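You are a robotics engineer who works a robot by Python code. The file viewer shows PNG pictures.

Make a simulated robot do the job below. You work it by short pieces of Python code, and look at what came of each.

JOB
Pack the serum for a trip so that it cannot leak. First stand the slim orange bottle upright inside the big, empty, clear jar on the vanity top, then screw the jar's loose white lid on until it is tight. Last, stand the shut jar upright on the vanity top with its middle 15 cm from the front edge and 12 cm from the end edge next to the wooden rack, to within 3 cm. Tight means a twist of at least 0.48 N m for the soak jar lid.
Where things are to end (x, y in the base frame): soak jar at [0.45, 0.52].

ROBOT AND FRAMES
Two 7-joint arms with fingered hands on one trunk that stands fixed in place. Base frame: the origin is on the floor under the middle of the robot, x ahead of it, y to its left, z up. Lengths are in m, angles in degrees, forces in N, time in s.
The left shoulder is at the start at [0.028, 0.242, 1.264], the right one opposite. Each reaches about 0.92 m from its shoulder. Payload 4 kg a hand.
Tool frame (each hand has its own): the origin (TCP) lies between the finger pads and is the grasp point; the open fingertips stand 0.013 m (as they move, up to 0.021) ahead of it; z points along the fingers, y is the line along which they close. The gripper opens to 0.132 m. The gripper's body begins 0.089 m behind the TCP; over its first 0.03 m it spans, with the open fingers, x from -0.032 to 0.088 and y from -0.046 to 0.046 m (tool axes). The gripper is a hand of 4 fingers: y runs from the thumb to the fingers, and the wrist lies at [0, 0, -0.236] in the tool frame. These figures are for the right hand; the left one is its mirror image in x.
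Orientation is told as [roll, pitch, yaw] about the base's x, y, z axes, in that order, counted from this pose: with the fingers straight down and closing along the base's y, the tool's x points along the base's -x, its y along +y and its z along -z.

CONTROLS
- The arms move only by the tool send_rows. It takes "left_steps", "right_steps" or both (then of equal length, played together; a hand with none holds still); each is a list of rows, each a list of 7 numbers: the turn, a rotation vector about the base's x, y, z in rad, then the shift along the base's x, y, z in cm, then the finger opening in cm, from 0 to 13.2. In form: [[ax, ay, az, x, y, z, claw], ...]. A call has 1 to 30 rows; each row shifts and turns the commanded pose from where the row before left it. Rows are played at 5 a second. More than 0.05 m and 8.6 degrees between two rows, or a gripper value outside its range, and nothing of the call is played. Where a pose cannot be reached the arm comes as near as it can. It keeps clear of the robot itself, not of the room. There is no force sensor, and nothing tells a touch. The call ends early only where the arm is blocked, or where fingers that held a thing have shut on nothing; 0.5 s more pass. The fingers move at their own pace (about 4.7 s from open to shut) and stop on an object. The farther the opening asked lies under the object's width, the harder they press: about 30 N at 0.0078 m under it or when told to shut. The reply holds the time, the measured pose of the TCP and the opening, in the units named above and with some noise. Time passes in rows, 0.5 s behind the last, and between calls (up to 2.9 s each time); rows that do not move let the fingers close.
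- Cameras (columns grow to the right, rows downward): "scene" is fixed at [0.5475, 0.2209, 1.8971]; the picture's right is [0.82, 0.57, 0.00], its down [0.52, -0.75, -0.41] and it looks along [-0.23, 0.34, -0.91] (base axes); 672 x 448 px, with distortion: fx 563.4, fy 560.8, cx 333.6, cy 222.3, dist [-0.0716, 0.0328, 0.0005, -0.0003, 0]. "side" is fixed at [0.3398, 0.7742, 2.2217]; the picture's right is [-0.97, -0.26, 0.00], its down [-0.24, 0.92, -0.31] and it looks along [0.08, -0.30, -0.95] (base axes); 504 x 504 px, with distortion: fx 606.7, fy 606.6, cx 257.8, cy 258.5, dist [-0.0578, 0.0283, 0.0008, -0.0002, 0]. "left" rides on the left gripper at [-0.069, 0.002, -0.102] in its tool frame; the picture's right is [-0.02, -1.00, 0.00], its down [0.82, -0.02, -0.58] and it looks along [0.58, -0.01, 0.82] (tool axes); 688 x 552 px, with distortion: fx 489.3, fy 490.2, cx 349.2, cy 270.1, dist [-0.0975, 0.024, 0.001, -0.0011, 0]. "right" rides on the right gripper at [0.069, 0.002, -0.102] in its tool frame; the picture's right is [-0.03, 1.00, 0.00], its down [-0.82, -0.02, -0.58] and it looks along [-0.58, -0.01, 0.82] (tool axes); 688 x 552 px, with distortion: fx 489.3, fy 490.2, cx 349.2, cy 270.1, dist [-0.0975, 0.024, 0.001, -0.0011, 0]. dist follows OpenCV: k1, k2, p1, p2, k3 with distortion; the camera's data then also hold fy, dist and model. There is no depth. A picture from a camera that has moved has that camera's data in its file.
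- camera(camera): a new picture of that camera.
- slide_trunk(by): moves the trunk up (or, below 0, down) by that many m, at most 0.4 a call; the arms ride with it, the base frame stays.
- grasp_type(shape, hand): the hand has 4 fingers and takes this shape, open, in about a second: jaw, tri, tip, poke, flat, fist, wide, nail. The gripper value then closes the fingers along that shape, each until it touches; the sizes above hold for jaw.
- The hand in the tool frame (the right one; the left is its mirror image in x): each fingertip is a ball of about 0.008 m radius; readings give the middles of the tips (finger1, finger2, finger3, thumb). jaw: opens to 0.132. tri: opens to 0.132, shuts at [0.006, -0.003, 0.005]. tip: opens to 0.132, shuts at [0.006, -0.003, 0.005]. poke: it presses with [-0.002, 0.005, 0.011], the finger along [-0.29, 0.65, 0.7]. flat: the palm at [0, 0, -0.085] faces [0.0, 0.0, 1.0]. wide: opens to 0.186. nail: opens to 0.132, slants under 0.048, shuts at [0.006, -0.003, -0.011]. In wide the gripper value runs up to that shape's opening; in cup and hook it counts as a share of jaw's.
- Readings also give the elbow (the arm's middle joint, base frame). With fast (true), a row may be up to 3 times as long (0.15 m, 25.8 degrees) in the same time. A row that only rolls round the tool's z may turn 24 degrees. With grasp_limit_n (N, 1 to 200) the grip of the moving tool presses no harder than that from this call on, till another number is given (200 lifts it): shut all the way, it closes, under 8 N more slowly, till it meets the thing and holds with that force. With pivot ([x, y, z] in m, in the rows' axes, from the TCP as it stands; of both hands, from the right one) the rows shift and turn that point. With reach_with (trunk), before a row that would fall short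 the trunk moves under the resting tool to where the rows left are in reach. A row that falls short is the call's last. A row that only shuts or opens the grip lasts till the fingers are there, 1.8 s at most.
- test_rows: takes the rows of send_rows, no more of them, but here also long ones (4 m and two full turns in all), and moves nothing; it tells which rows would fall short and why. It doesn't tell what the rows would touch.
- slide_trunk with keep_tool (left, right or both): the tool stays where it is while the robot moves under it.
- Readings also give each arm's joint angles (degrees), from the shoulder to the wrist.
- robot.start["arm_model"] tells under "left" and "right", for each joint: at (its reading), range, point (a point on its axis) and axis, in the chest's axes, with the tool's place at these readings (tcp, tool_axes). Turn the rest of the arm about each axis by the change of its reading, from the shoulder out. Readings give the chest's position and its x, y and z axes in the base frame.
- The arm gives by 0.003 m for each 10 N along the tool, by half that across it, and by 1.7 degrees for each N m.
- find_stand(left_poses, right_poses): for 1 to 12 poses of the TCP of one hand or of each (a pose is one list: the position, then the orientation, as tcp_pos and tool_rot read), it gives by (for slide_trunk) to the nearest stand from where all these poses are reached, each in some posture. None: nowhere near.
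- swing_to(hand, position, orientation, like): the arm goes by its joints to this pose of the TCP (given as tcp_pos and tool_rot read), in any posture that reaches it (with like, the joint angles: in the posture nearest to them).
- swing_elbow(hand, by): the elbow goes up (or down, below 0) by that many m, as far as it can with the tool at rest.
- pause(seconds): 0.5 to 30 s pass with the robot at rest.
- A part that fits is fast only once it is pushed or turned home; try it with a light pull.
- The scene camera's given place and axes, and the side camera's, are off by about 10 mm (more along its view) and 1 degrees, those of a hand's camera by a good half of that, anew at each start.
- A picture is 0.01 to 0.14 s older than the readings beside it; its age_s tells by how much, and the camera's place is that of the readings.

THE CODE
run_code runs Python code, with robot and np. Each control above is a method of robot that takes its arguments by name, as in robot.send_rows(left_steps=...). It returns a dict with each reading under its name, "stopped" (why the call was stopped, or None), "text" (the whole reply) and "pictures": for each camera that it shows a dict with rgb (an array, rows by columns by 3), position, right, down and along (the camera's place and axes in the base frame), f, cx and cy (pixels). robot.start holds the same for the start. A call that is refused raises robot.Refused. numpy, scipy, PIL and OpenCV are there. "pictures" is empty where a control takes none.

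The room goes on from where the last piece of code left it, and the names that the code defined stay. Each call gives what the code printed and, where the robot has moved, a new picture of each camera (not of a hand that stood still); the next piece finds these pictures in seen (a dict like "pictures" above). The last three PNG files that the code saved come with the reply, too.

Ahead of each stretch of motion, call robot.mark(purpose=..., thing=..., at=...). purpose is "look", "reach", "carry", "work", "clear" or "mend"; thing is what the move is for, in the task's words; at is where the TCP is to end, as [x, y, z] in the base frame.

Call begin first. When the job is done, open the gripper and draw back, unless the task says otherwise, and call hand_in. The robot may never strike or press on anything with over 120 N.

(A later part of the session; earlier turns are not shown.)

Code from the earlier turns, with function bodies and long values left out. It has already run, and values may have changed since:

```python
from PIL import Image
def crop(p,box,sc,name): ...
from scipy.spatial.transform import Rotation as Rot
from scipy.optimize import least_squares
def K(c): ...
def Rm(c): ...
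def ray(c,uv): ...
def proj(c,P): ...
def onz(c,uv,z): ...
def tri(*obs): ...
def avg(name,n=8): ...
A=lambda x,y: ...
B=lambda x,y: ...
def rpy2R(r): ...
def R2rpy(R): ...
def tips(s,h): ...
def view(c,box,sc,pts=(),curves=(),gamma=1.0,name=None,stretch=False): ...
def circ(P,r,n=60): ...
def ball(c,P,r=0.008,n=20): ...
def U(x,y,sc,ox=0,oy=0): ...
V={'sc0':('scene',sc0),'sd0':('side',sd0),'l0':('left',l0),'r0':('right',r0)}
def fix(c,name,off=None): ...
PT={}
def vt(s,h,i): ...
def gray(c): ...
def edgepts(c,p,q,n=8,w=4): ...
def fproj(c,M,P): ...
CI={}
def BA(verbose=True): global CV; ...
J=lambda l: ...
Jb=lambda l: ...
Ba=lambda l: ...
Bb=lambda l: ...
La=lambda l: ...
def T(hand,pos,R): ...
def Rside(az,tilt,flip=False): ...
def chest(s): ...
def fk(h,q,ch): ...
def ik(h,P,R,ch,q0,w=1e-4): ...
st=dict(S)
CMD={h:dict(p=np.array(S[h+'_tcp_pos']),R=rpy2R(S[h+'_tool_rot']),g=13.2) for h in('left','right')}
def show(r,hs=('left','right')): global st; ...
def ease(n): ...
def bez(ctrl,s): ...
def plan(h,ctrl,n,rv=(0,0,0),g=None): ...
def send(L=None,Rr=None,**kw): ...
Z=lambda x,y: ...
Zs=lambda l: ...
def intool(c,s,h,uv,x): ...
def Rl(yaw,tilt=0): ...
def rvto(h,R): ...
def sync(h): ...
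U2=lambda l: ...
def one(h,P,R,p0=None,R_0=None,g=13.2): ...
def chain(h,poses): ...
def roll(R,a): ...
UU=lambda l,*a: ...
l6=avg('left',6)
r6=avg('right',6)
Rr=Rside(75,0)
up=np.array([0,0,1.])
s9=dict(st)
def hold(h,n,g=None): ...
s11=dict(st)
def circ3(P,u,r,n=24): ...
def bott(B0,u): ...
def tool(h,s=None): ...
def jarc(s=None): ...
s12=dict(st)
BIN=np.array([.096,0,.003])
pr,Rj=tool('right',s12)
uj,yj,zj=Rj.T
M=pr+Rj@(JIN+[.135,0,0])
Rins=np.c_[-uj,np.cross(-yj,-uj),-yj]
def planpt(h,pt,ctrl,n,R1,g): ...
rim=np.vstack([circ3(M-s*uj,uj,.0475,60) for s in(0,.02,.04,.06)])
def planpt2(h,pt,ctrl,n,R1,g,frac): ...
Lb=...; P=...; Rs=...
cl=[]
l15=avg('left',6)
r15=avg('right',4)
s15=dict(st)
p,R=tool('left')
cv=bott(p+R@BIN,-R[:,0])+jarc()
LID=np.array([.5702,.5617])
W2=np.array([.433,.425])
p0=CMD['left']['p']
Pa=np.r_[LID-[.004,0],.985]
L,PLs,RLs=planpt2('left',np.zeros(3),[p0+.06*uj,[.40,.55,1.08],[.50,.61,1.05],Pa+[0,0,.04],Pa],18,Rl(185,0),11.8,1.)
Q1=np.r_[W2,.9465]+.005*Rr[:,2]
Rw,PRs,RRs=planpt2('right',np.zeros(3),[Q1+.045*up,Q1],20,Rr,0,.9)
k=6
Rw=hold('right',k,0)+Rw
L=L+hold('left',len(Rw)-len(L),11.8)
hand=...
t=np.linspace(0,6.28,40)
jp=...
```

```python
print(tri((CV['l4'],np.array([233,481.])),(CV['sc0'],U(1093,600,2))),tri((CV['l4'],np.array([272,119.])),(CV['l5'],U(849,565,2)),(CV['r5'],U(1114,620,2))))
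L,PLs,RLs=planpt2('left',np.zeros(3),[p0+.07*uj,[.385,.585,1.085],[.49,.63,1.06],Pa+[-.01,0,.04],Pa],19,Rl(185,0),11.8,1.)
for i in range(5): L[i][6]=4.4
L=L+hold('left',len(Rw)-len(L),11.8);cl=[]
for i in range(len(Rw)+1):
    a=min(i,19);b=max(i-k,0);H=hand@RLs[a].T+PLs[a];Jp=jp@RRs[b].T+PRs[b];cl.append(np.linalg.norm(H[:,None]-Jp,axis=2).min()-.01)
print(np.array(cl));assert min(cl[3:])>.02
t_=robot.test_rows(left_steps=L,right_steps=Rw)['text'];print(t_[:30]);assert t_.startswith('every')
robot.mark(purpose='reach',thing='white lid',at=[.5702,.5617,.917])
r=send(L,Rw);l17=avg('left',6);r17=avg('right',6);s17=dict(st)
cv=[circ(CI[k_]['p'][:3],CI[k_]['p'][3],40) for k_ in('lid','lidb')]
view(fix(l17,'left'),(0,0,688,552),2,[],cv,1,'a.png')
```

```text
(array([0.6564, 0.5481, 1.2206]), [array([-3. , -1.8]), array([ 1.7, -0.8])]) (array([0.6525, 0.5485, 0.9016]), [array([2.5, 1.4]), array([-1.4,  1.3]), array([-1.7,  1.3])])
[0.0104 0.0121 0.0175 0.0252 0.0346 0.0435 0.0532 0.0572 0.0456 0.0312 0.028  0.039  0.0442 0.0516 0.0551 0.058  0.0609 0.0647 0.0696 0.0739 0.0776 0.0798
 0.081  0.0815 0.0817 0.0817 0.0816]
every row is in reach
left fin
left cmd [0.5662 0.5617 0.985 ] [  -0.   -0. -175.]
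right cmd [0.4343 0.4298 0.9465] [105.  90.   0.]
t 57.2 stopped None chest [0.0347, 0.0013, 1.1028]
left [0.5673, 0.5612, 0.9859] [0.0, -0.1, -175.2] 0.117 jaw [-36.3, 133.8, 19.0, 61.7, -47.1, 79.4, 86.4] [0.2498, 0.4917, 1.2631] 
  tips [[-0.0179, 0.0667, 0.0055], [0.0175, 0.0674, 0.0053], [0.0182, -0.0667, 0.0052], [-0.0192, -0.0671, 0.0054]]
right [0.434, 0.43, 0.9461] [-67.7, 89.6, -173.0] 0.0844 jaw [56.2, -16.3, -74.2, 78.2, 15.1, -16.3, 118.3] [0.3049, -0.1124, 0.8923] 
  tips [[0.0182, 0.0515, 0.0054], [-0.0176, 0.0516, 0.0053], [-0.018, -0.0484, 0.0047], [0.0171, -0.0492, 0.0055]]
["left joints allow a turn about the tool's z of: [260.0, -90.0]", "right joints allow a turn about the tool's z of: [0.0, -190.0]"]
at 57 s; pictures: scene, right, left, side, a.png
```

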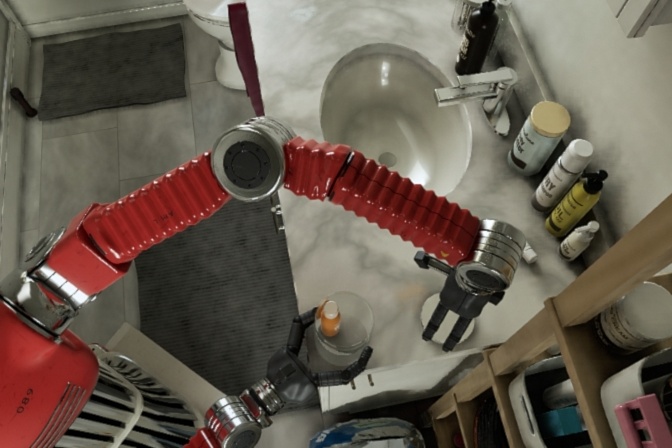

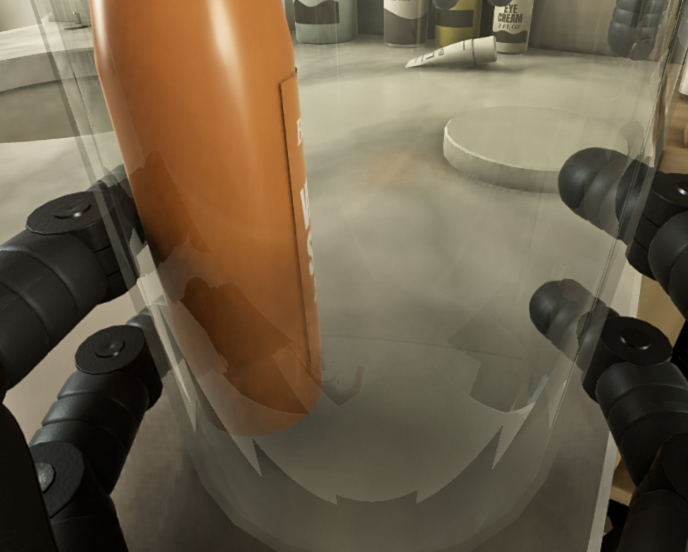

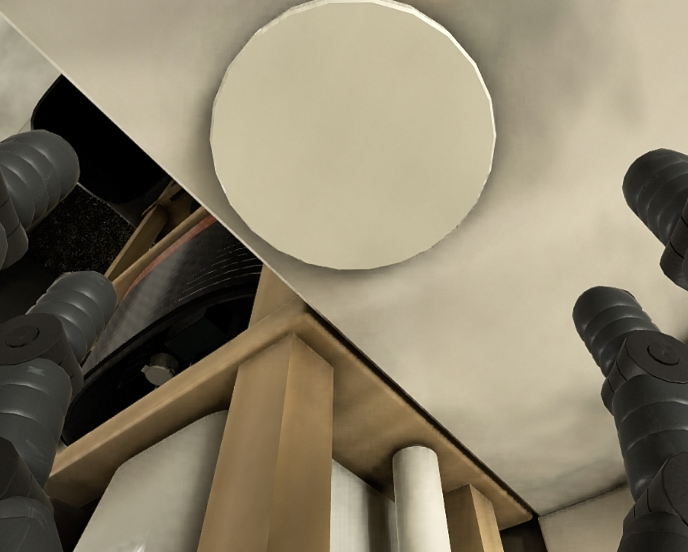

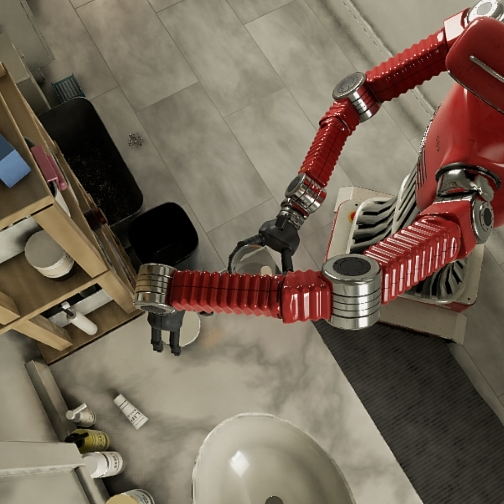

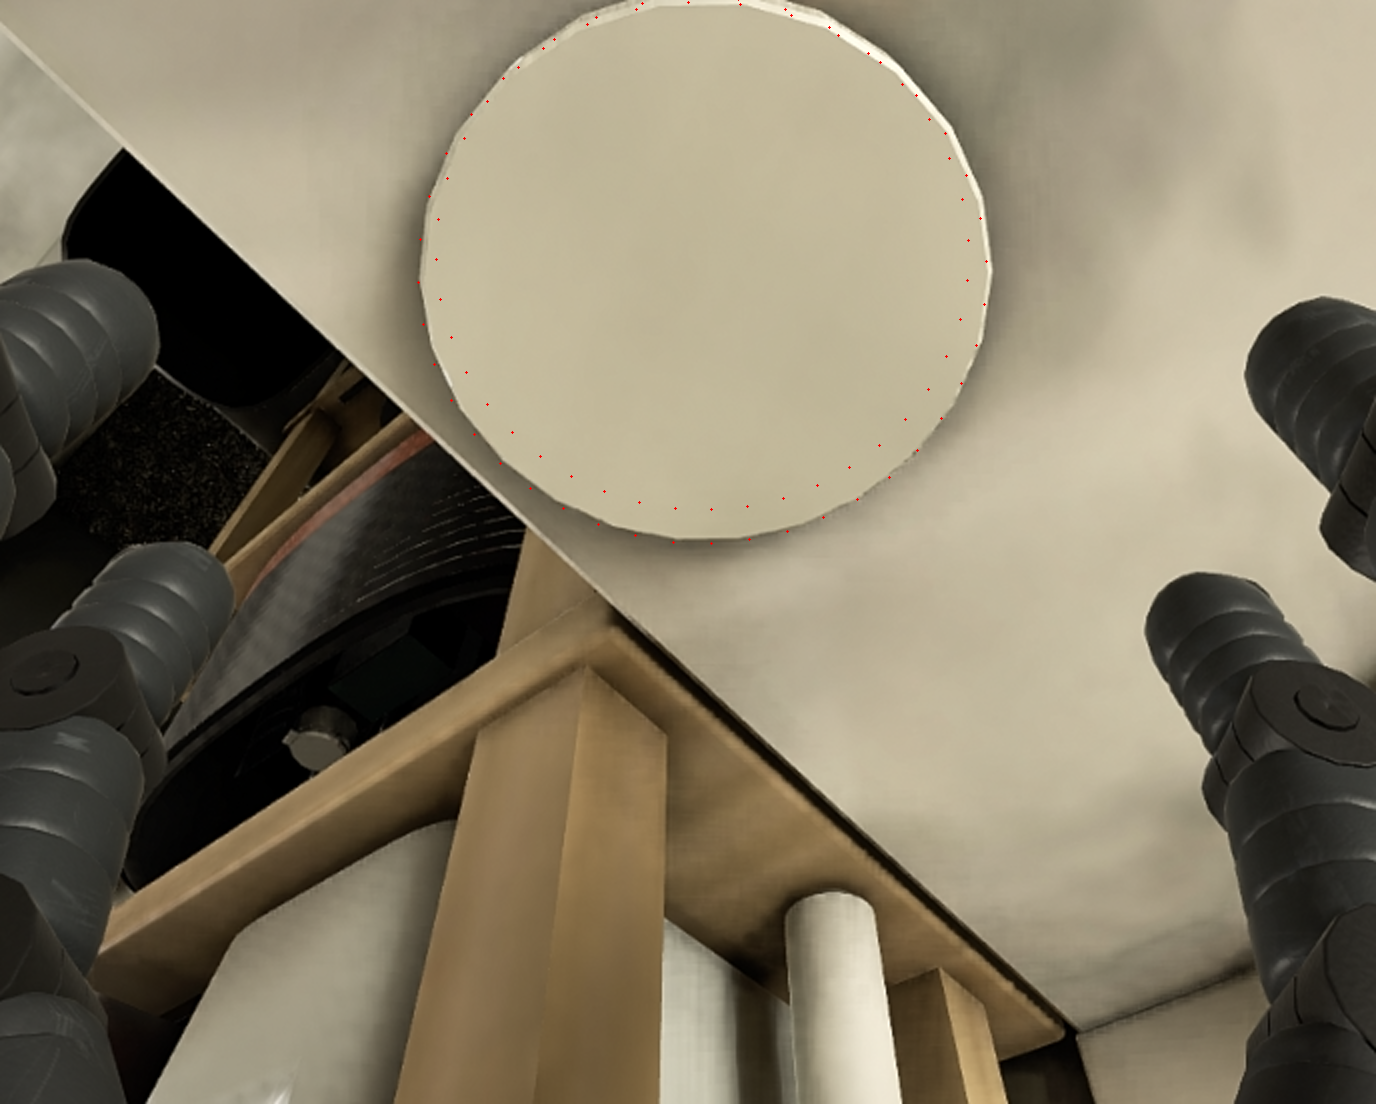

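```python
V['l17']=('left',l17);V['r6']=('right',r6);V['l6']=('left',l6)
CI['lid']['obs']+=[('l17',U2([(420,275),(455,133),(582,15),(828,15),(950,125),(992,270),(948,405),(860,498),(740,539),(610,526),(502,463),(432,345)]),1.),('r6',UU([(860,338),(720,357),(676,400),(740,458),(880,488),(1020,484),(1107,425),(1020,360)],3,200,0),.6),('l6',UU([(725,932),(590,965),(515,1065),(560,1170),(715,1224),(870,1172),(927,1075),(860,970)],3,140,0),.8)]
CI['lidb']['obs']+=[('r6',UU([(675,455),(715,492),(790,521),(880,536),(975,536),(1050,521),(1097,490)],3,200,0),.6)]
PT['tube1']['obs']+=[('r6',U(597,237,3,200,0),.8),('l6',np.array([624.,134.]),1.)]
CI['jfloor']['obs']+=[('l6',UU([(348,190),(372,310),(450,420),(625,487),(793,426),(866,340),(904,210)],3,140,0),.8)]
BA(False)
view(r17,(420,0,688,210),5,gamma=.8,name='a.png',stretch=True)
```

```text
scene [ 0.0002 -0.0051  0.0067  0.006   0.008   0.0036] [0.0018 0.0022 0.0023 0.002  0.0017 0.0018]
side [ 0.0107 -0.0022  0.0015 -0.0082 -0.0024  0.0012] [0.002  0.0019 0.0026 0.0013 0.0014 0.0016]
left [ 0.0003 -0.      0.0152 -0.0038 -0.0019 -0.0097] [0.0004 0.0005 0.0006 0.0011 0.0011 0.0013]
right [-0.0008 -0.0038  0.0102 -0.0092 -0.0065  0.0028] [0.0009 0.0008 0.001  0.0014 0.0017 0.0021]
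{'top': 0.9032, 'fa': 0.784, 'fd': 0.5413, 'ea': -0.7909, 'ed': 0.0658} [0.0012 0.0021 0.0007 0.0111 0.0077] cost 78.4170186958061
jtop [0.4369 0.7008 1.0374 0.044 ] [0.0004 0.0005 0.0011 0.0002]
jbot [0.4368 0.7009 0.909  0.0481] [0.0005 0.0007 0.001  0.0005]
cap [0.4494 0.4257 1.0293 0.0118] [0.0004 0.0005 0.0009 0.0001]
capb [0.4495 0.4258 1.0106 0.0119] [0.0004 0.0005 0.0011 0.0002]
bbot [0.4495 0.4256 0.9033 0.0157] [0.0005 0.0005 0.0015 0.0003]
lid [0.5695 0.5614 0.9154 0.0486] [0.0004 0.0004 0.0007 0.0001]
capt [0.4494 0.426  1.031  0.0102] [0.0004 0.0005 0.0009 0.0001]
jfloor [0.4366 0.7011 0.9053 0.0458] [0.0005 0.0005 0.0023 0.0004]
lidb [0.5696 0.5613 0.905  0.0489] [0.0005 0.0006 0.0008 0.0004]
at 57 s; pictures: a.png
```

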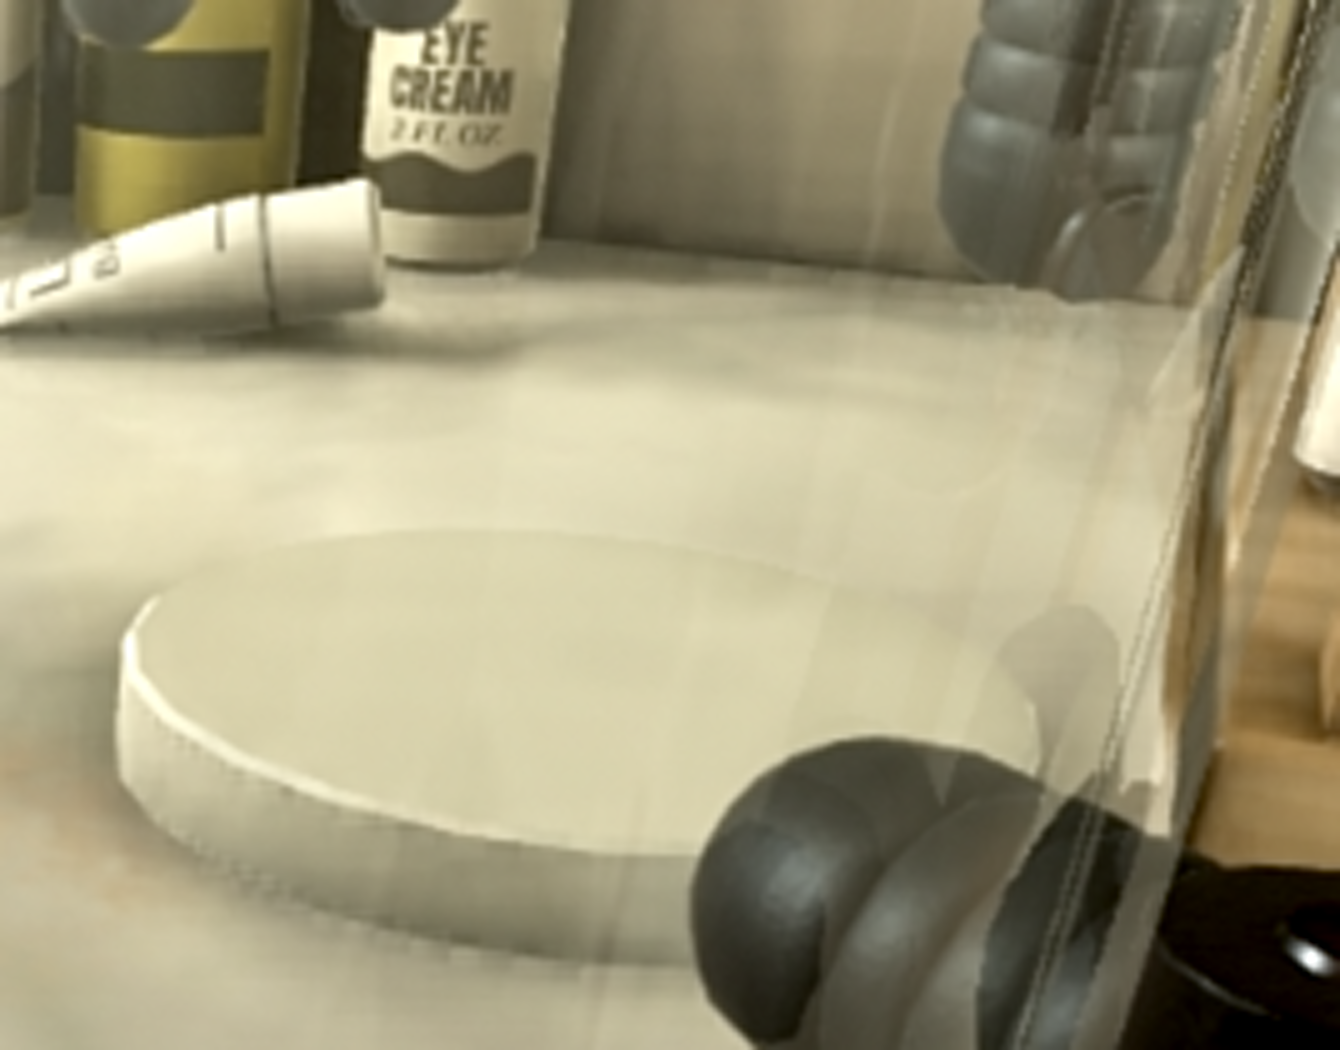

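```python
LID=np.array([.5695,.5614]);sync('left');sync('right')
L=plan('left',[np.r_[LID,.95],np.r_[LID,.9172]],9,g=11.0)
Rw=plan('right',[np.r_[CMD['right']['p'][:2],.9425]],9,g=0)
r=send(L,Rw);l18=avg('left',4);r18=avg('right',6);s18=dict(st);print(tips(st,'left'))
c=fix(r18,'right');TL=tips(st,'left')
view(c,(420,40,688,230),5,[],[ball(c,p) for p in TL],gamma=.8,name='a.png',stretch=True)
```

```text
left cmd [0.5695 0.5614 0.9172] [  -0.   -0. -175.]
right cmd [0.434  0.43   0.9425] [105.  90.   0.]
t 59.2 stopped None chest [0.0335, -0.0011, 1.1044]
left [0.5668, 0.5617, 0.9182] [0.0, 0.0, -175.2] 0.107 jaw [-41.9, 131.4, 20.0, 65.2, -49.4, 71.7, 88.2] [0.2538, 0.5005, 1.2371] 
  tips [[-0.0182, 0.062, 0.0054], [0.0179, 0.0616, 0.0054], [0.0181, -0.0632, 0.0063], [-0.0172, -0.0631, 0.0044]]
right [0.4339, 0.4272, 0.9444] [-70.4, 89.6, -175.6] 0.0844 jaw [55.7, -16.0, -74.3, 78.0, 15.1, -15.7, 118.1] [0.3062, -0.1156, 0.8918] 
  tips [[0.0182, 0.0515, 0.0054], [-0.0176, 0.0516, 0.0053], [-0.018, -0.0484, 0.0047], [0.0171, -0.0492, 0.0055]]
["left joints allow a turn about the tool's z of: [260.0, -100.0]", "right joints allow a turn about the tool's z of: [0.0, -190.0]"]
[[0.5539 0.4984 0.9128]
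 [0.5898 0.5018 0.9128]
 [0.5795 0.6262 0.9119]
 [0.5444 0.6231 0.9138]]
at 59 s; pictures: scene, right, left, side, a.png
```

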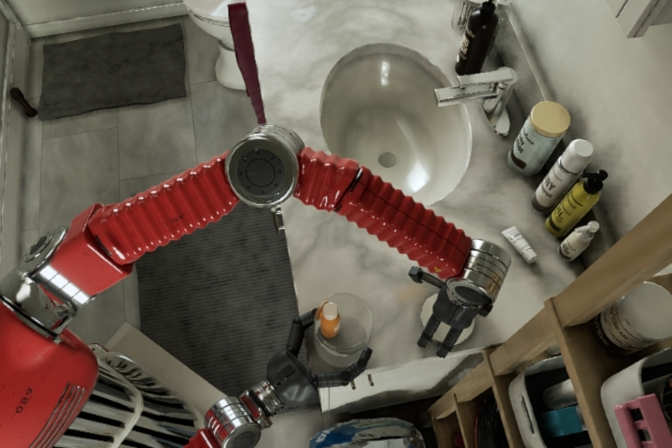

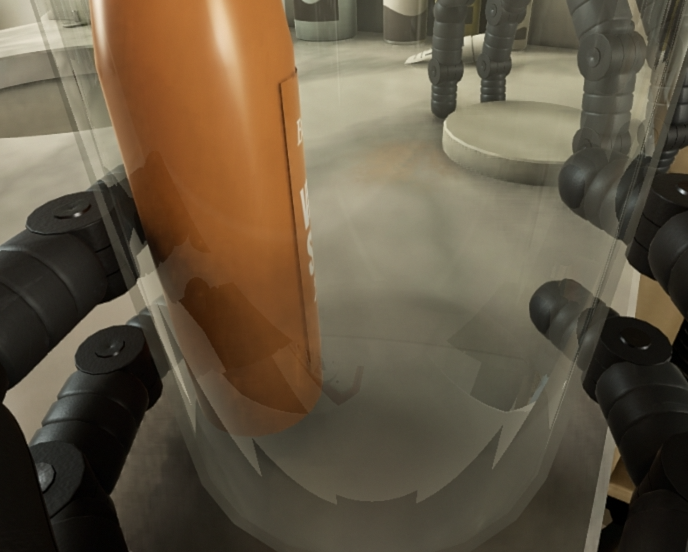

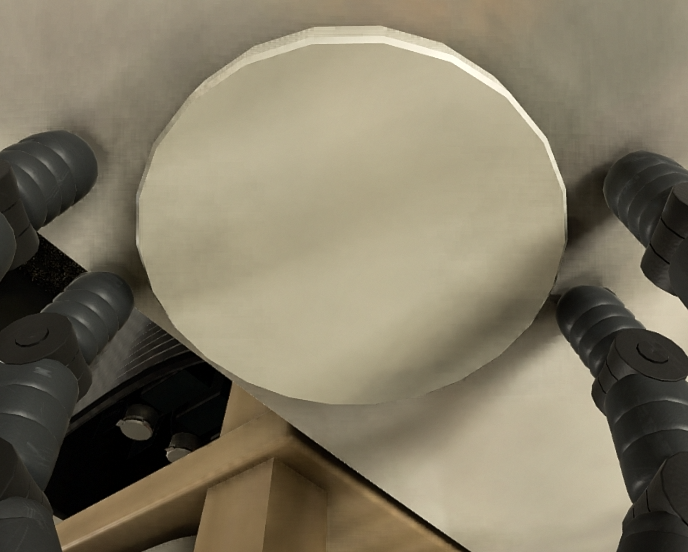

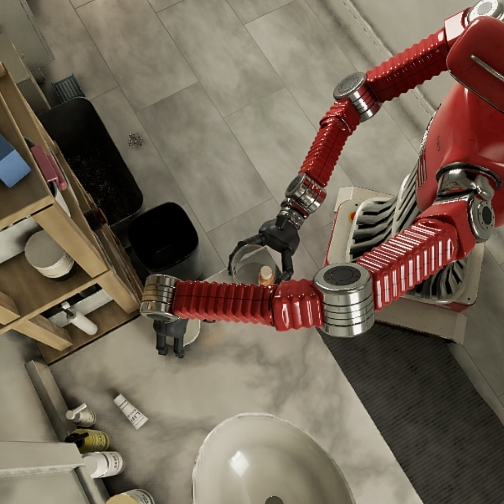

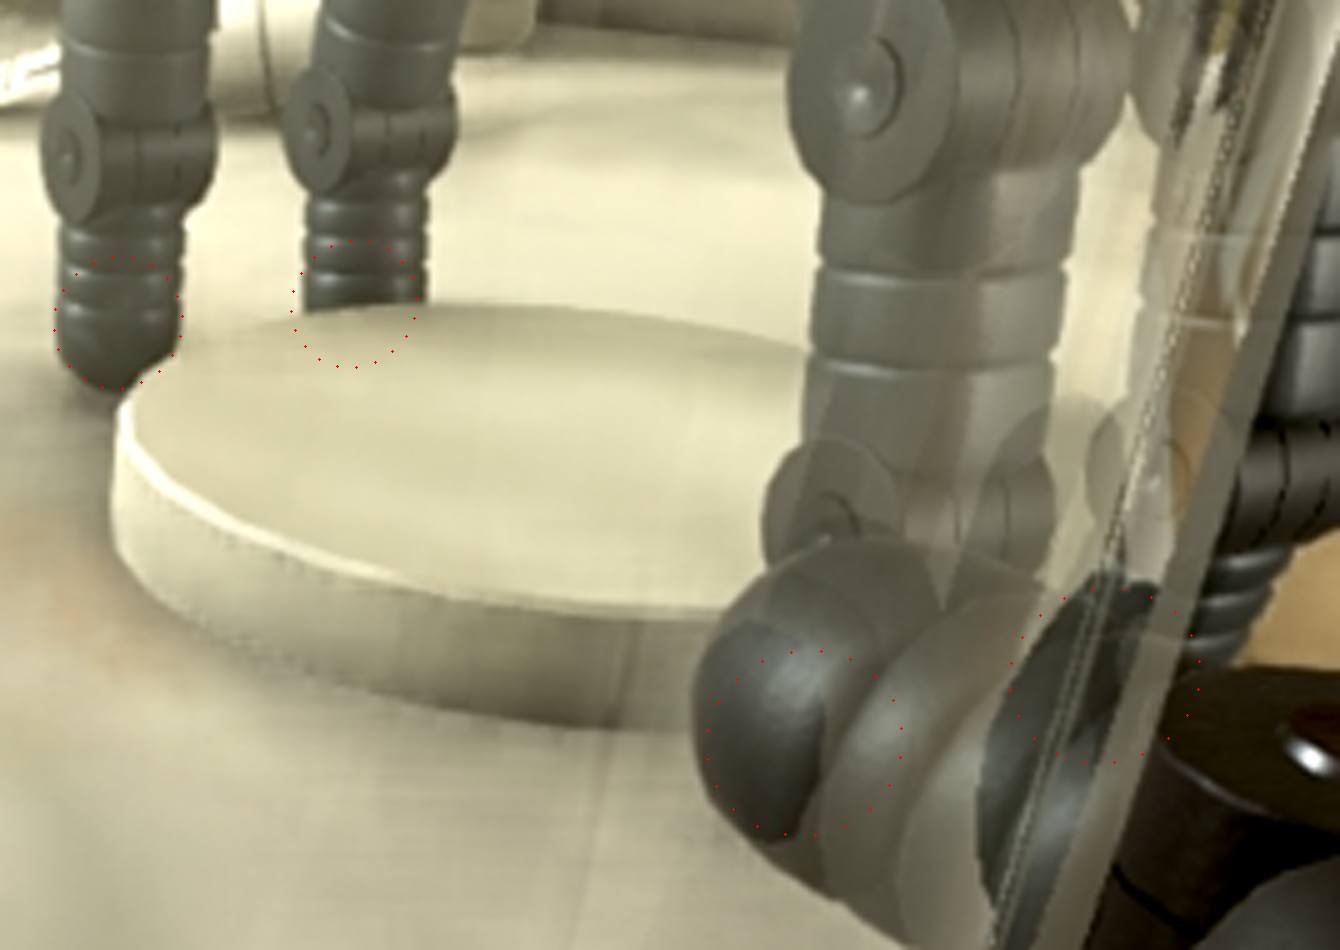

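```python
for s in(s9,s11,s12,s15,s17,s18):
    ch=chest(s);print(ch[0],Rot.from_matrix(ch[1]).as_rotvec(degrees=True),[np.array(s[h+'_tcp_pos'])-fk(h,s[h+'_joint angles'],ch)[0] for h in('left','right')])
def camtcp(c,h):
    ref=l17 if h=='left' else r17;p,R=tool(h,s17);return c['position']+Rm(c).T@(Rm(ref)@(p-ref['position']))
print(camtcp(l18,'left'),camtcp(r18,'right'))
def fitcirc(c,uv,r,p0):
    f=lambda q:np.linalg.norm(onz(c,uv,q[2])[:,:2]-q[:2],axis=1)-r
    s=least_squares(f,p0);return s.x,np.round(s.fun*1000,1)
cv=[circ(CI[k_]['p'][:3],CI[k_]['p'][3],40) for k_ in('lid','lidb')]
view(fix(l18,'left'),(0,0,688,552),2,[],cv,1,'a.png')
view(fix(r18,'right'),(420,40,688,230),5,[],cv,gamma=.8,name='b.png',stretch=True)
view(avg('side'),(90,250,230,380),7,name='c.png')
```

```text
[0.0346 0.0014 1.1033] [-0.0173  7.319  -0.0029] [array([-0.0002,  0.    , -0.0018]), array([ 0.0009, -0.0013, -0.0027])]
[0.0345 0.0014 1.1033] [-0.0114  7.3133  0.    ] [array([ 0.    , -0.0017, -0.0014]), array([-0.0007, -0.0012, -0.0011])]
[0.0346 0.0014 1.1033] [-0.0114  7.319   0.    ] [array([-0.0003, -0.0012, -0.0011]), array([ 0.0002, -0.0002, -0.0024])]
[0.0346 0.0013 1.1035] [-0.0114  7.3077  0.    ] [array([ 0.0003, -0.0013, -0.0036]), array([-0.0004, -0.    , -0.0019])]
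[0.0347 0.0013 1.1028] [-0.0114  7.3482  0.    ] [array([ 0.0015, -0.0007, -0.0016]), array([ 0.001 , -0.0011, -0.0026])]
[ 0.0335 -0.0011  1.1044] [-0.0057  7.2615 -0.    ] [array([ 0.0001,  0.002 , -0.0028]), array([ 0.001 ,  0.0002, -0.001 ])]
[0.5689 0.5616 0.9193] [0.4334 0.4288 0.9423]
at 59 s; pictures: a.png, b.png, c.png
```

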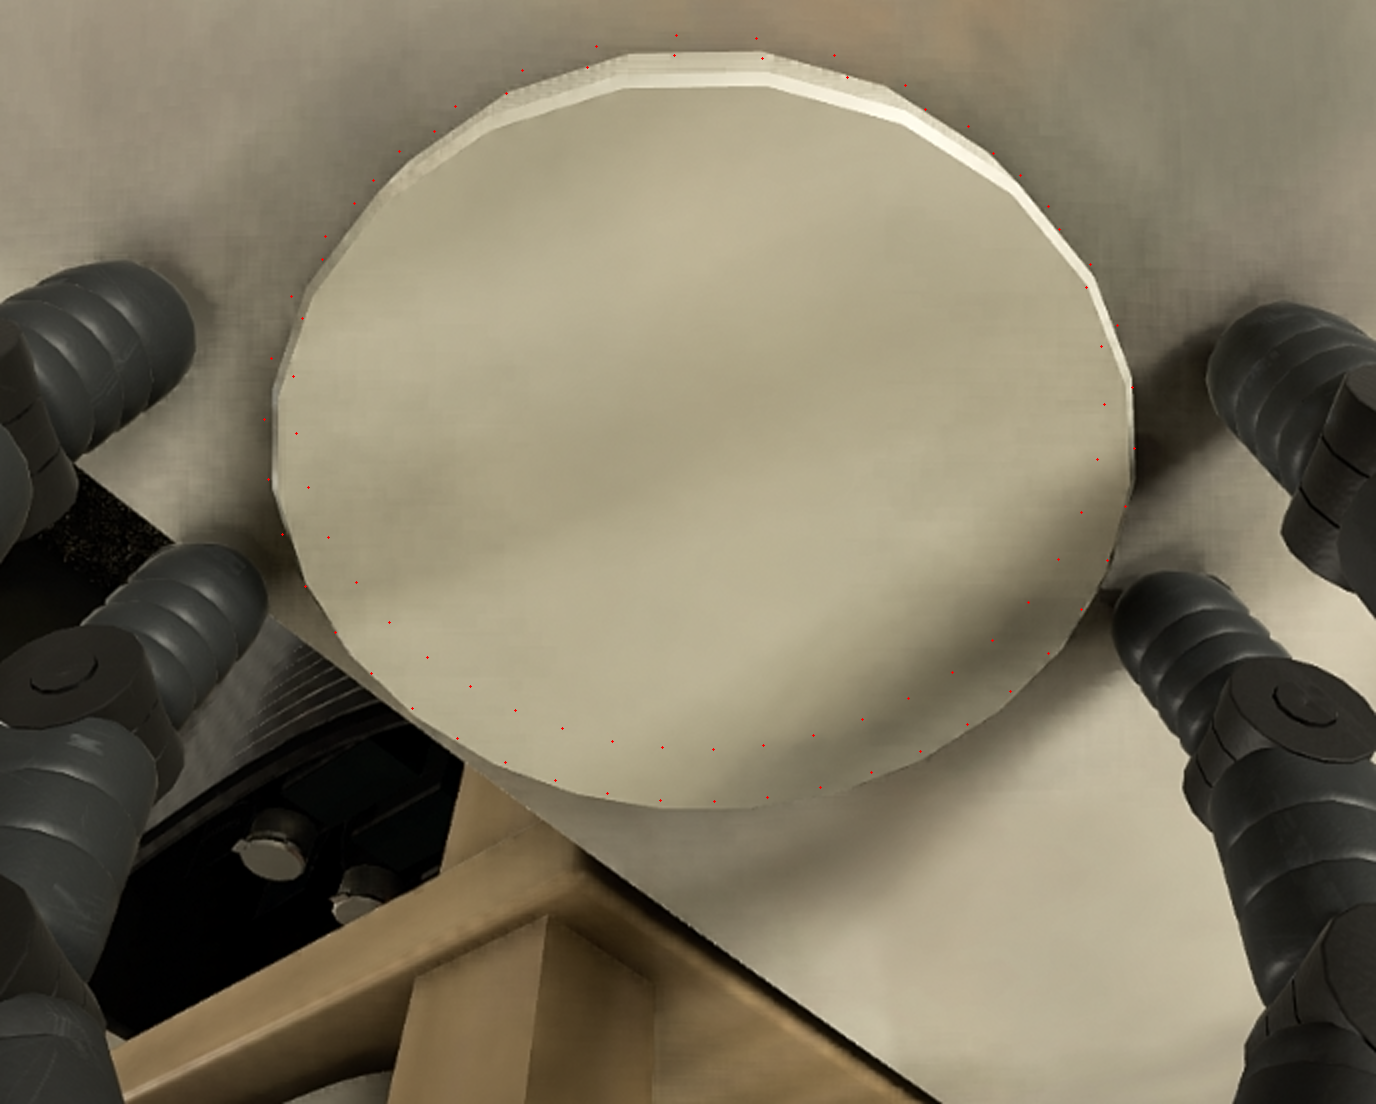

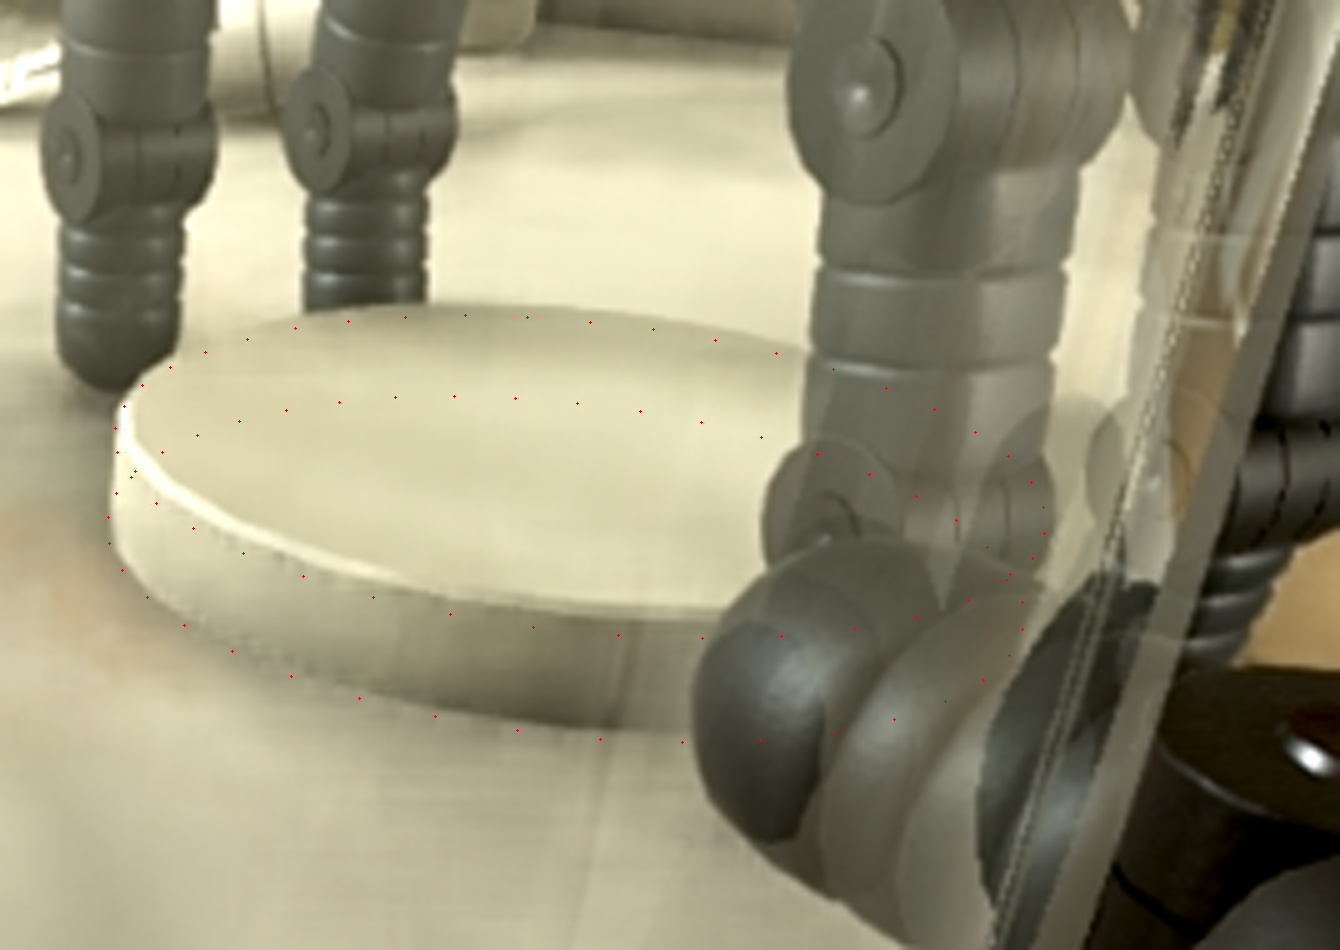

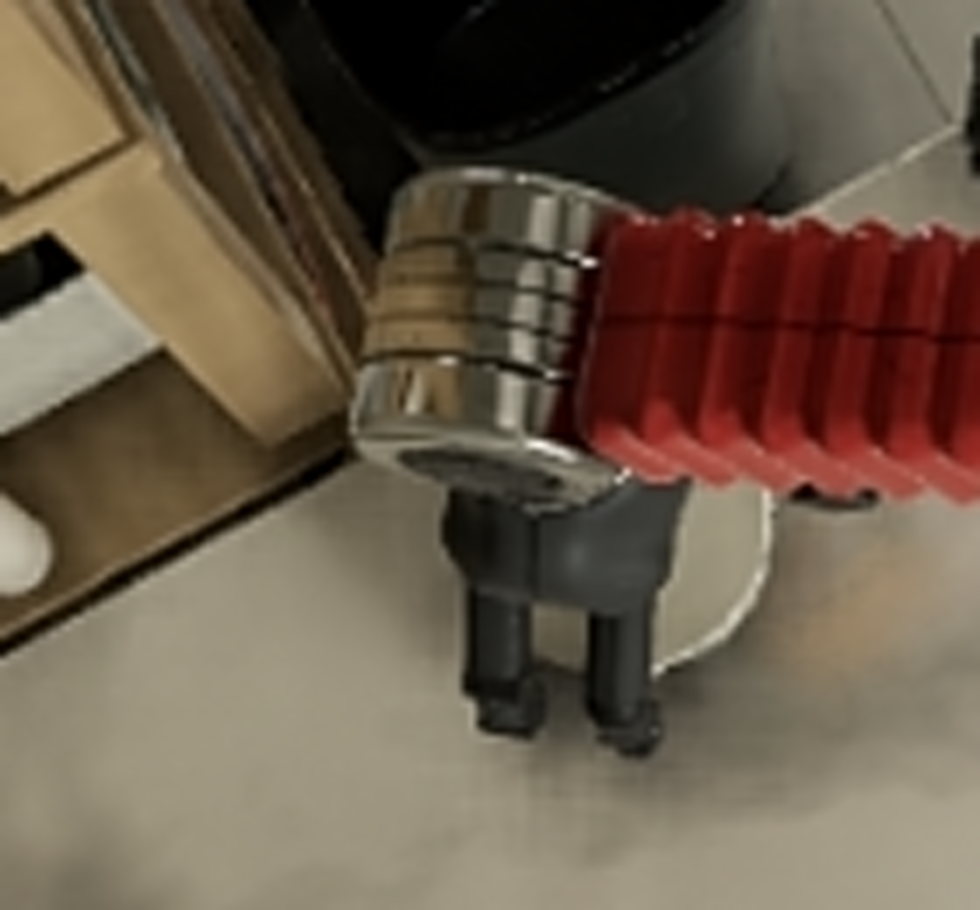

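```python
c=fix(l18,'left')
q,e=fitcirc(c,U2([(272,490),(273,388),(1134,380),(1135,480),(620,74),(765,71),(690,810),(1060,655),(335,632),(905,108),(1020,183),(483,116)]),.0489,[.57,.56,.915]);print(q,e,q-camtcp(l18,'left'))
r=send([[0,0,0,.12,0,-.15,11.0]]+hold('left',3,0),grasp_limit_n=20)
l19=avg('left',4);r19=avg('right',6);s19=dict(st);print(tips(st,'left'),camtcp(l19,'left'))
view(fix(r19,'right'),(420,40,688,230),5,gamma=.8,name='b.png',stretch=True)
```

```text
[0.5707 0.5621 0.9155] [ 0.1 -0.  -0.  -0.3 -0.  -0.   0.1  0.2 -0.3  0.1 -0.   0.2] [ 0.0018  0.0005 -0.0038]
left cmd [0.5707 0.5614 0.9157] [  -0.   -0. -175.]
t 61.6 stopped None chest [0.0333, -0.0014, 1.1044]
left [0.5683, 0.5605, 0.9191] [0.2, 0.0, -175.3] 0.0811 jaw [-42.2, 131.5, 20.2, 64.7, -49.0, 71.9, 87.9] [0.2585, 0.4992, 1.2401] 
  tips [[-0.0176, 0.0478, 0.0045], [0.0176, 0.0484, 0.0049], [0.0181, -0.0516, 0.0047], [-0.0183, -0.0494, 0.0046]]
["left joints allow a turn about the tool's z of: [260.0, -100.0]"]
[[0.5547 0.5114 0.9148]
 [0.5898 0.5137 0.9144]
 [0.5821 0.6134 0.9142]
 [0.546  0.6082 0.9143]] [0.5705 0.56   0.9184]
at 62 s; pictures: scene, left, side, b.png
```

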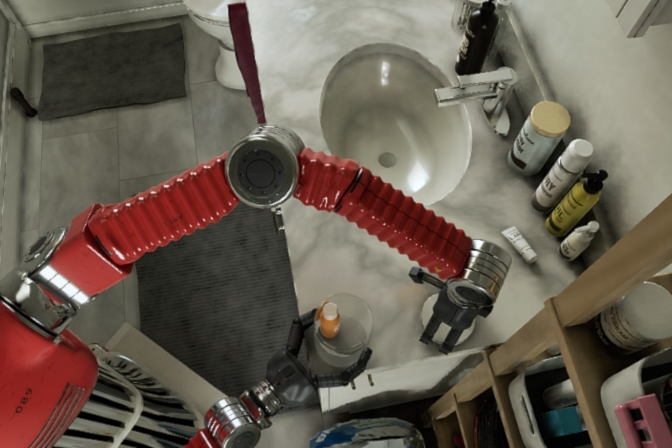

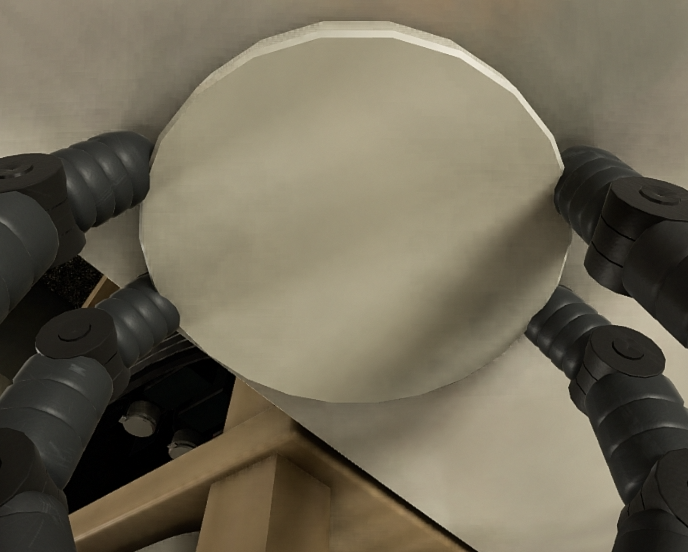

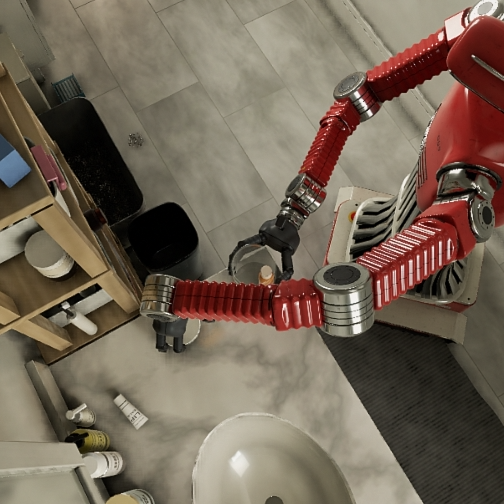

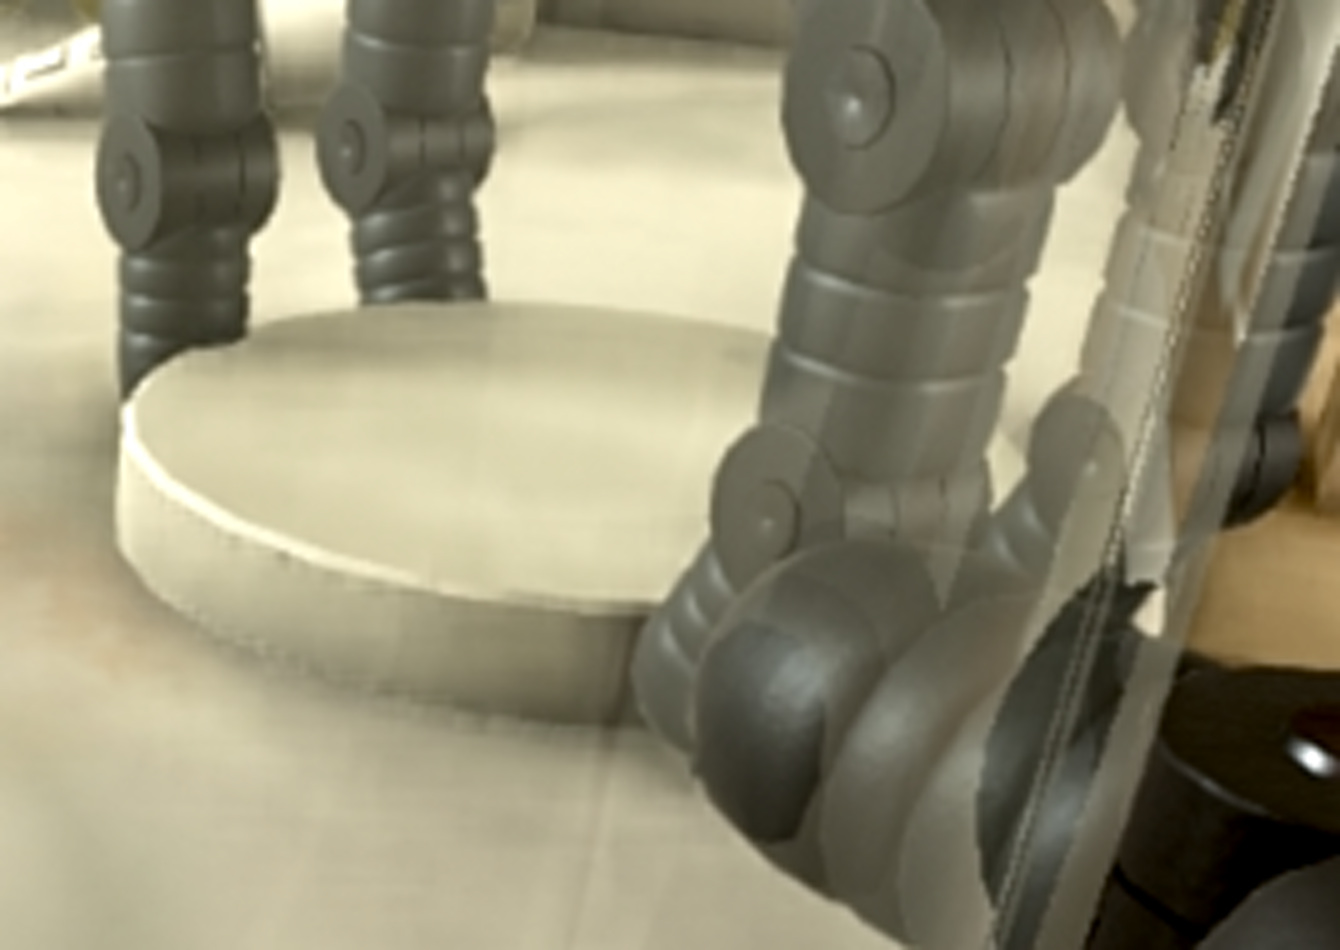

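```python
robot.mark(purpose='carry',thing='white lid',at=[.434,.424,1.045])
r=send([[0,0,0,0,0,.2,0],[0,0,0,-.03,0,.35,0],[0,0,0,-.1,.0,.45,0],[0,0,0,-.2,.0,.45,0],[0,0,0,-.2,.0,.35,0]])
l20=avg('left',4);r20=avg('right',6);s20=dict(st);sc20=avg('scene',16);sd20=avg('side',16)
Image.fromarray(np.clip(128+3*(l20['f32']-l19['f32']),0,255).astype(np.uint8)).save('a.png')
view(r20,(420,20,688,210),5,gamma=.8,name='b.png',stretch=True)
cv=jarc()
i1=view(fix(sc20,'scene'),(295,280,395,380),7,[],cv,stretch=True);i2=view(fix(sd20,'side'),(220,235,290,305),10,[],cv,stretch=True)
Image.fromarray(np.hstack([i1,i2])).save('c.png');print(st['right_tcp_pos'],st['right_tool_rot'],cv[1].mean(0))
```

```text
left cmd [0.5654 0.5614 0.9337] [  -0.   -0. -175.]
t 63.0 stopped None chest [0.0337, -0.0009, 1.1043]
left [0.5616, 0.5624, 0.932] [-0.1, -0.1, -175.3] 0.081 jaw [-39.6, 131.2, 19.3, 65.7, -49.4, 73.4, 88.1] [0.2445, 0.5035, 1.2487] 
  tips [[-0.0176, 0.0478, 0.0045], [0.0182, 0.0475, 0.005], [0.0181, -0.0516, 0.0047], [-0.0183, -0.0494, 0.0046]]
["left joints allow a turn about the tool's z of: [260.0, -100.0]"]
[0.4349, 0.4287, 0.9427] [-65.3, 89.6, -170.2] [0.4355 0.4236 1.0387]
at 63 s; pictures: scene, right, left, side, a.png, b.png, c.png
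```

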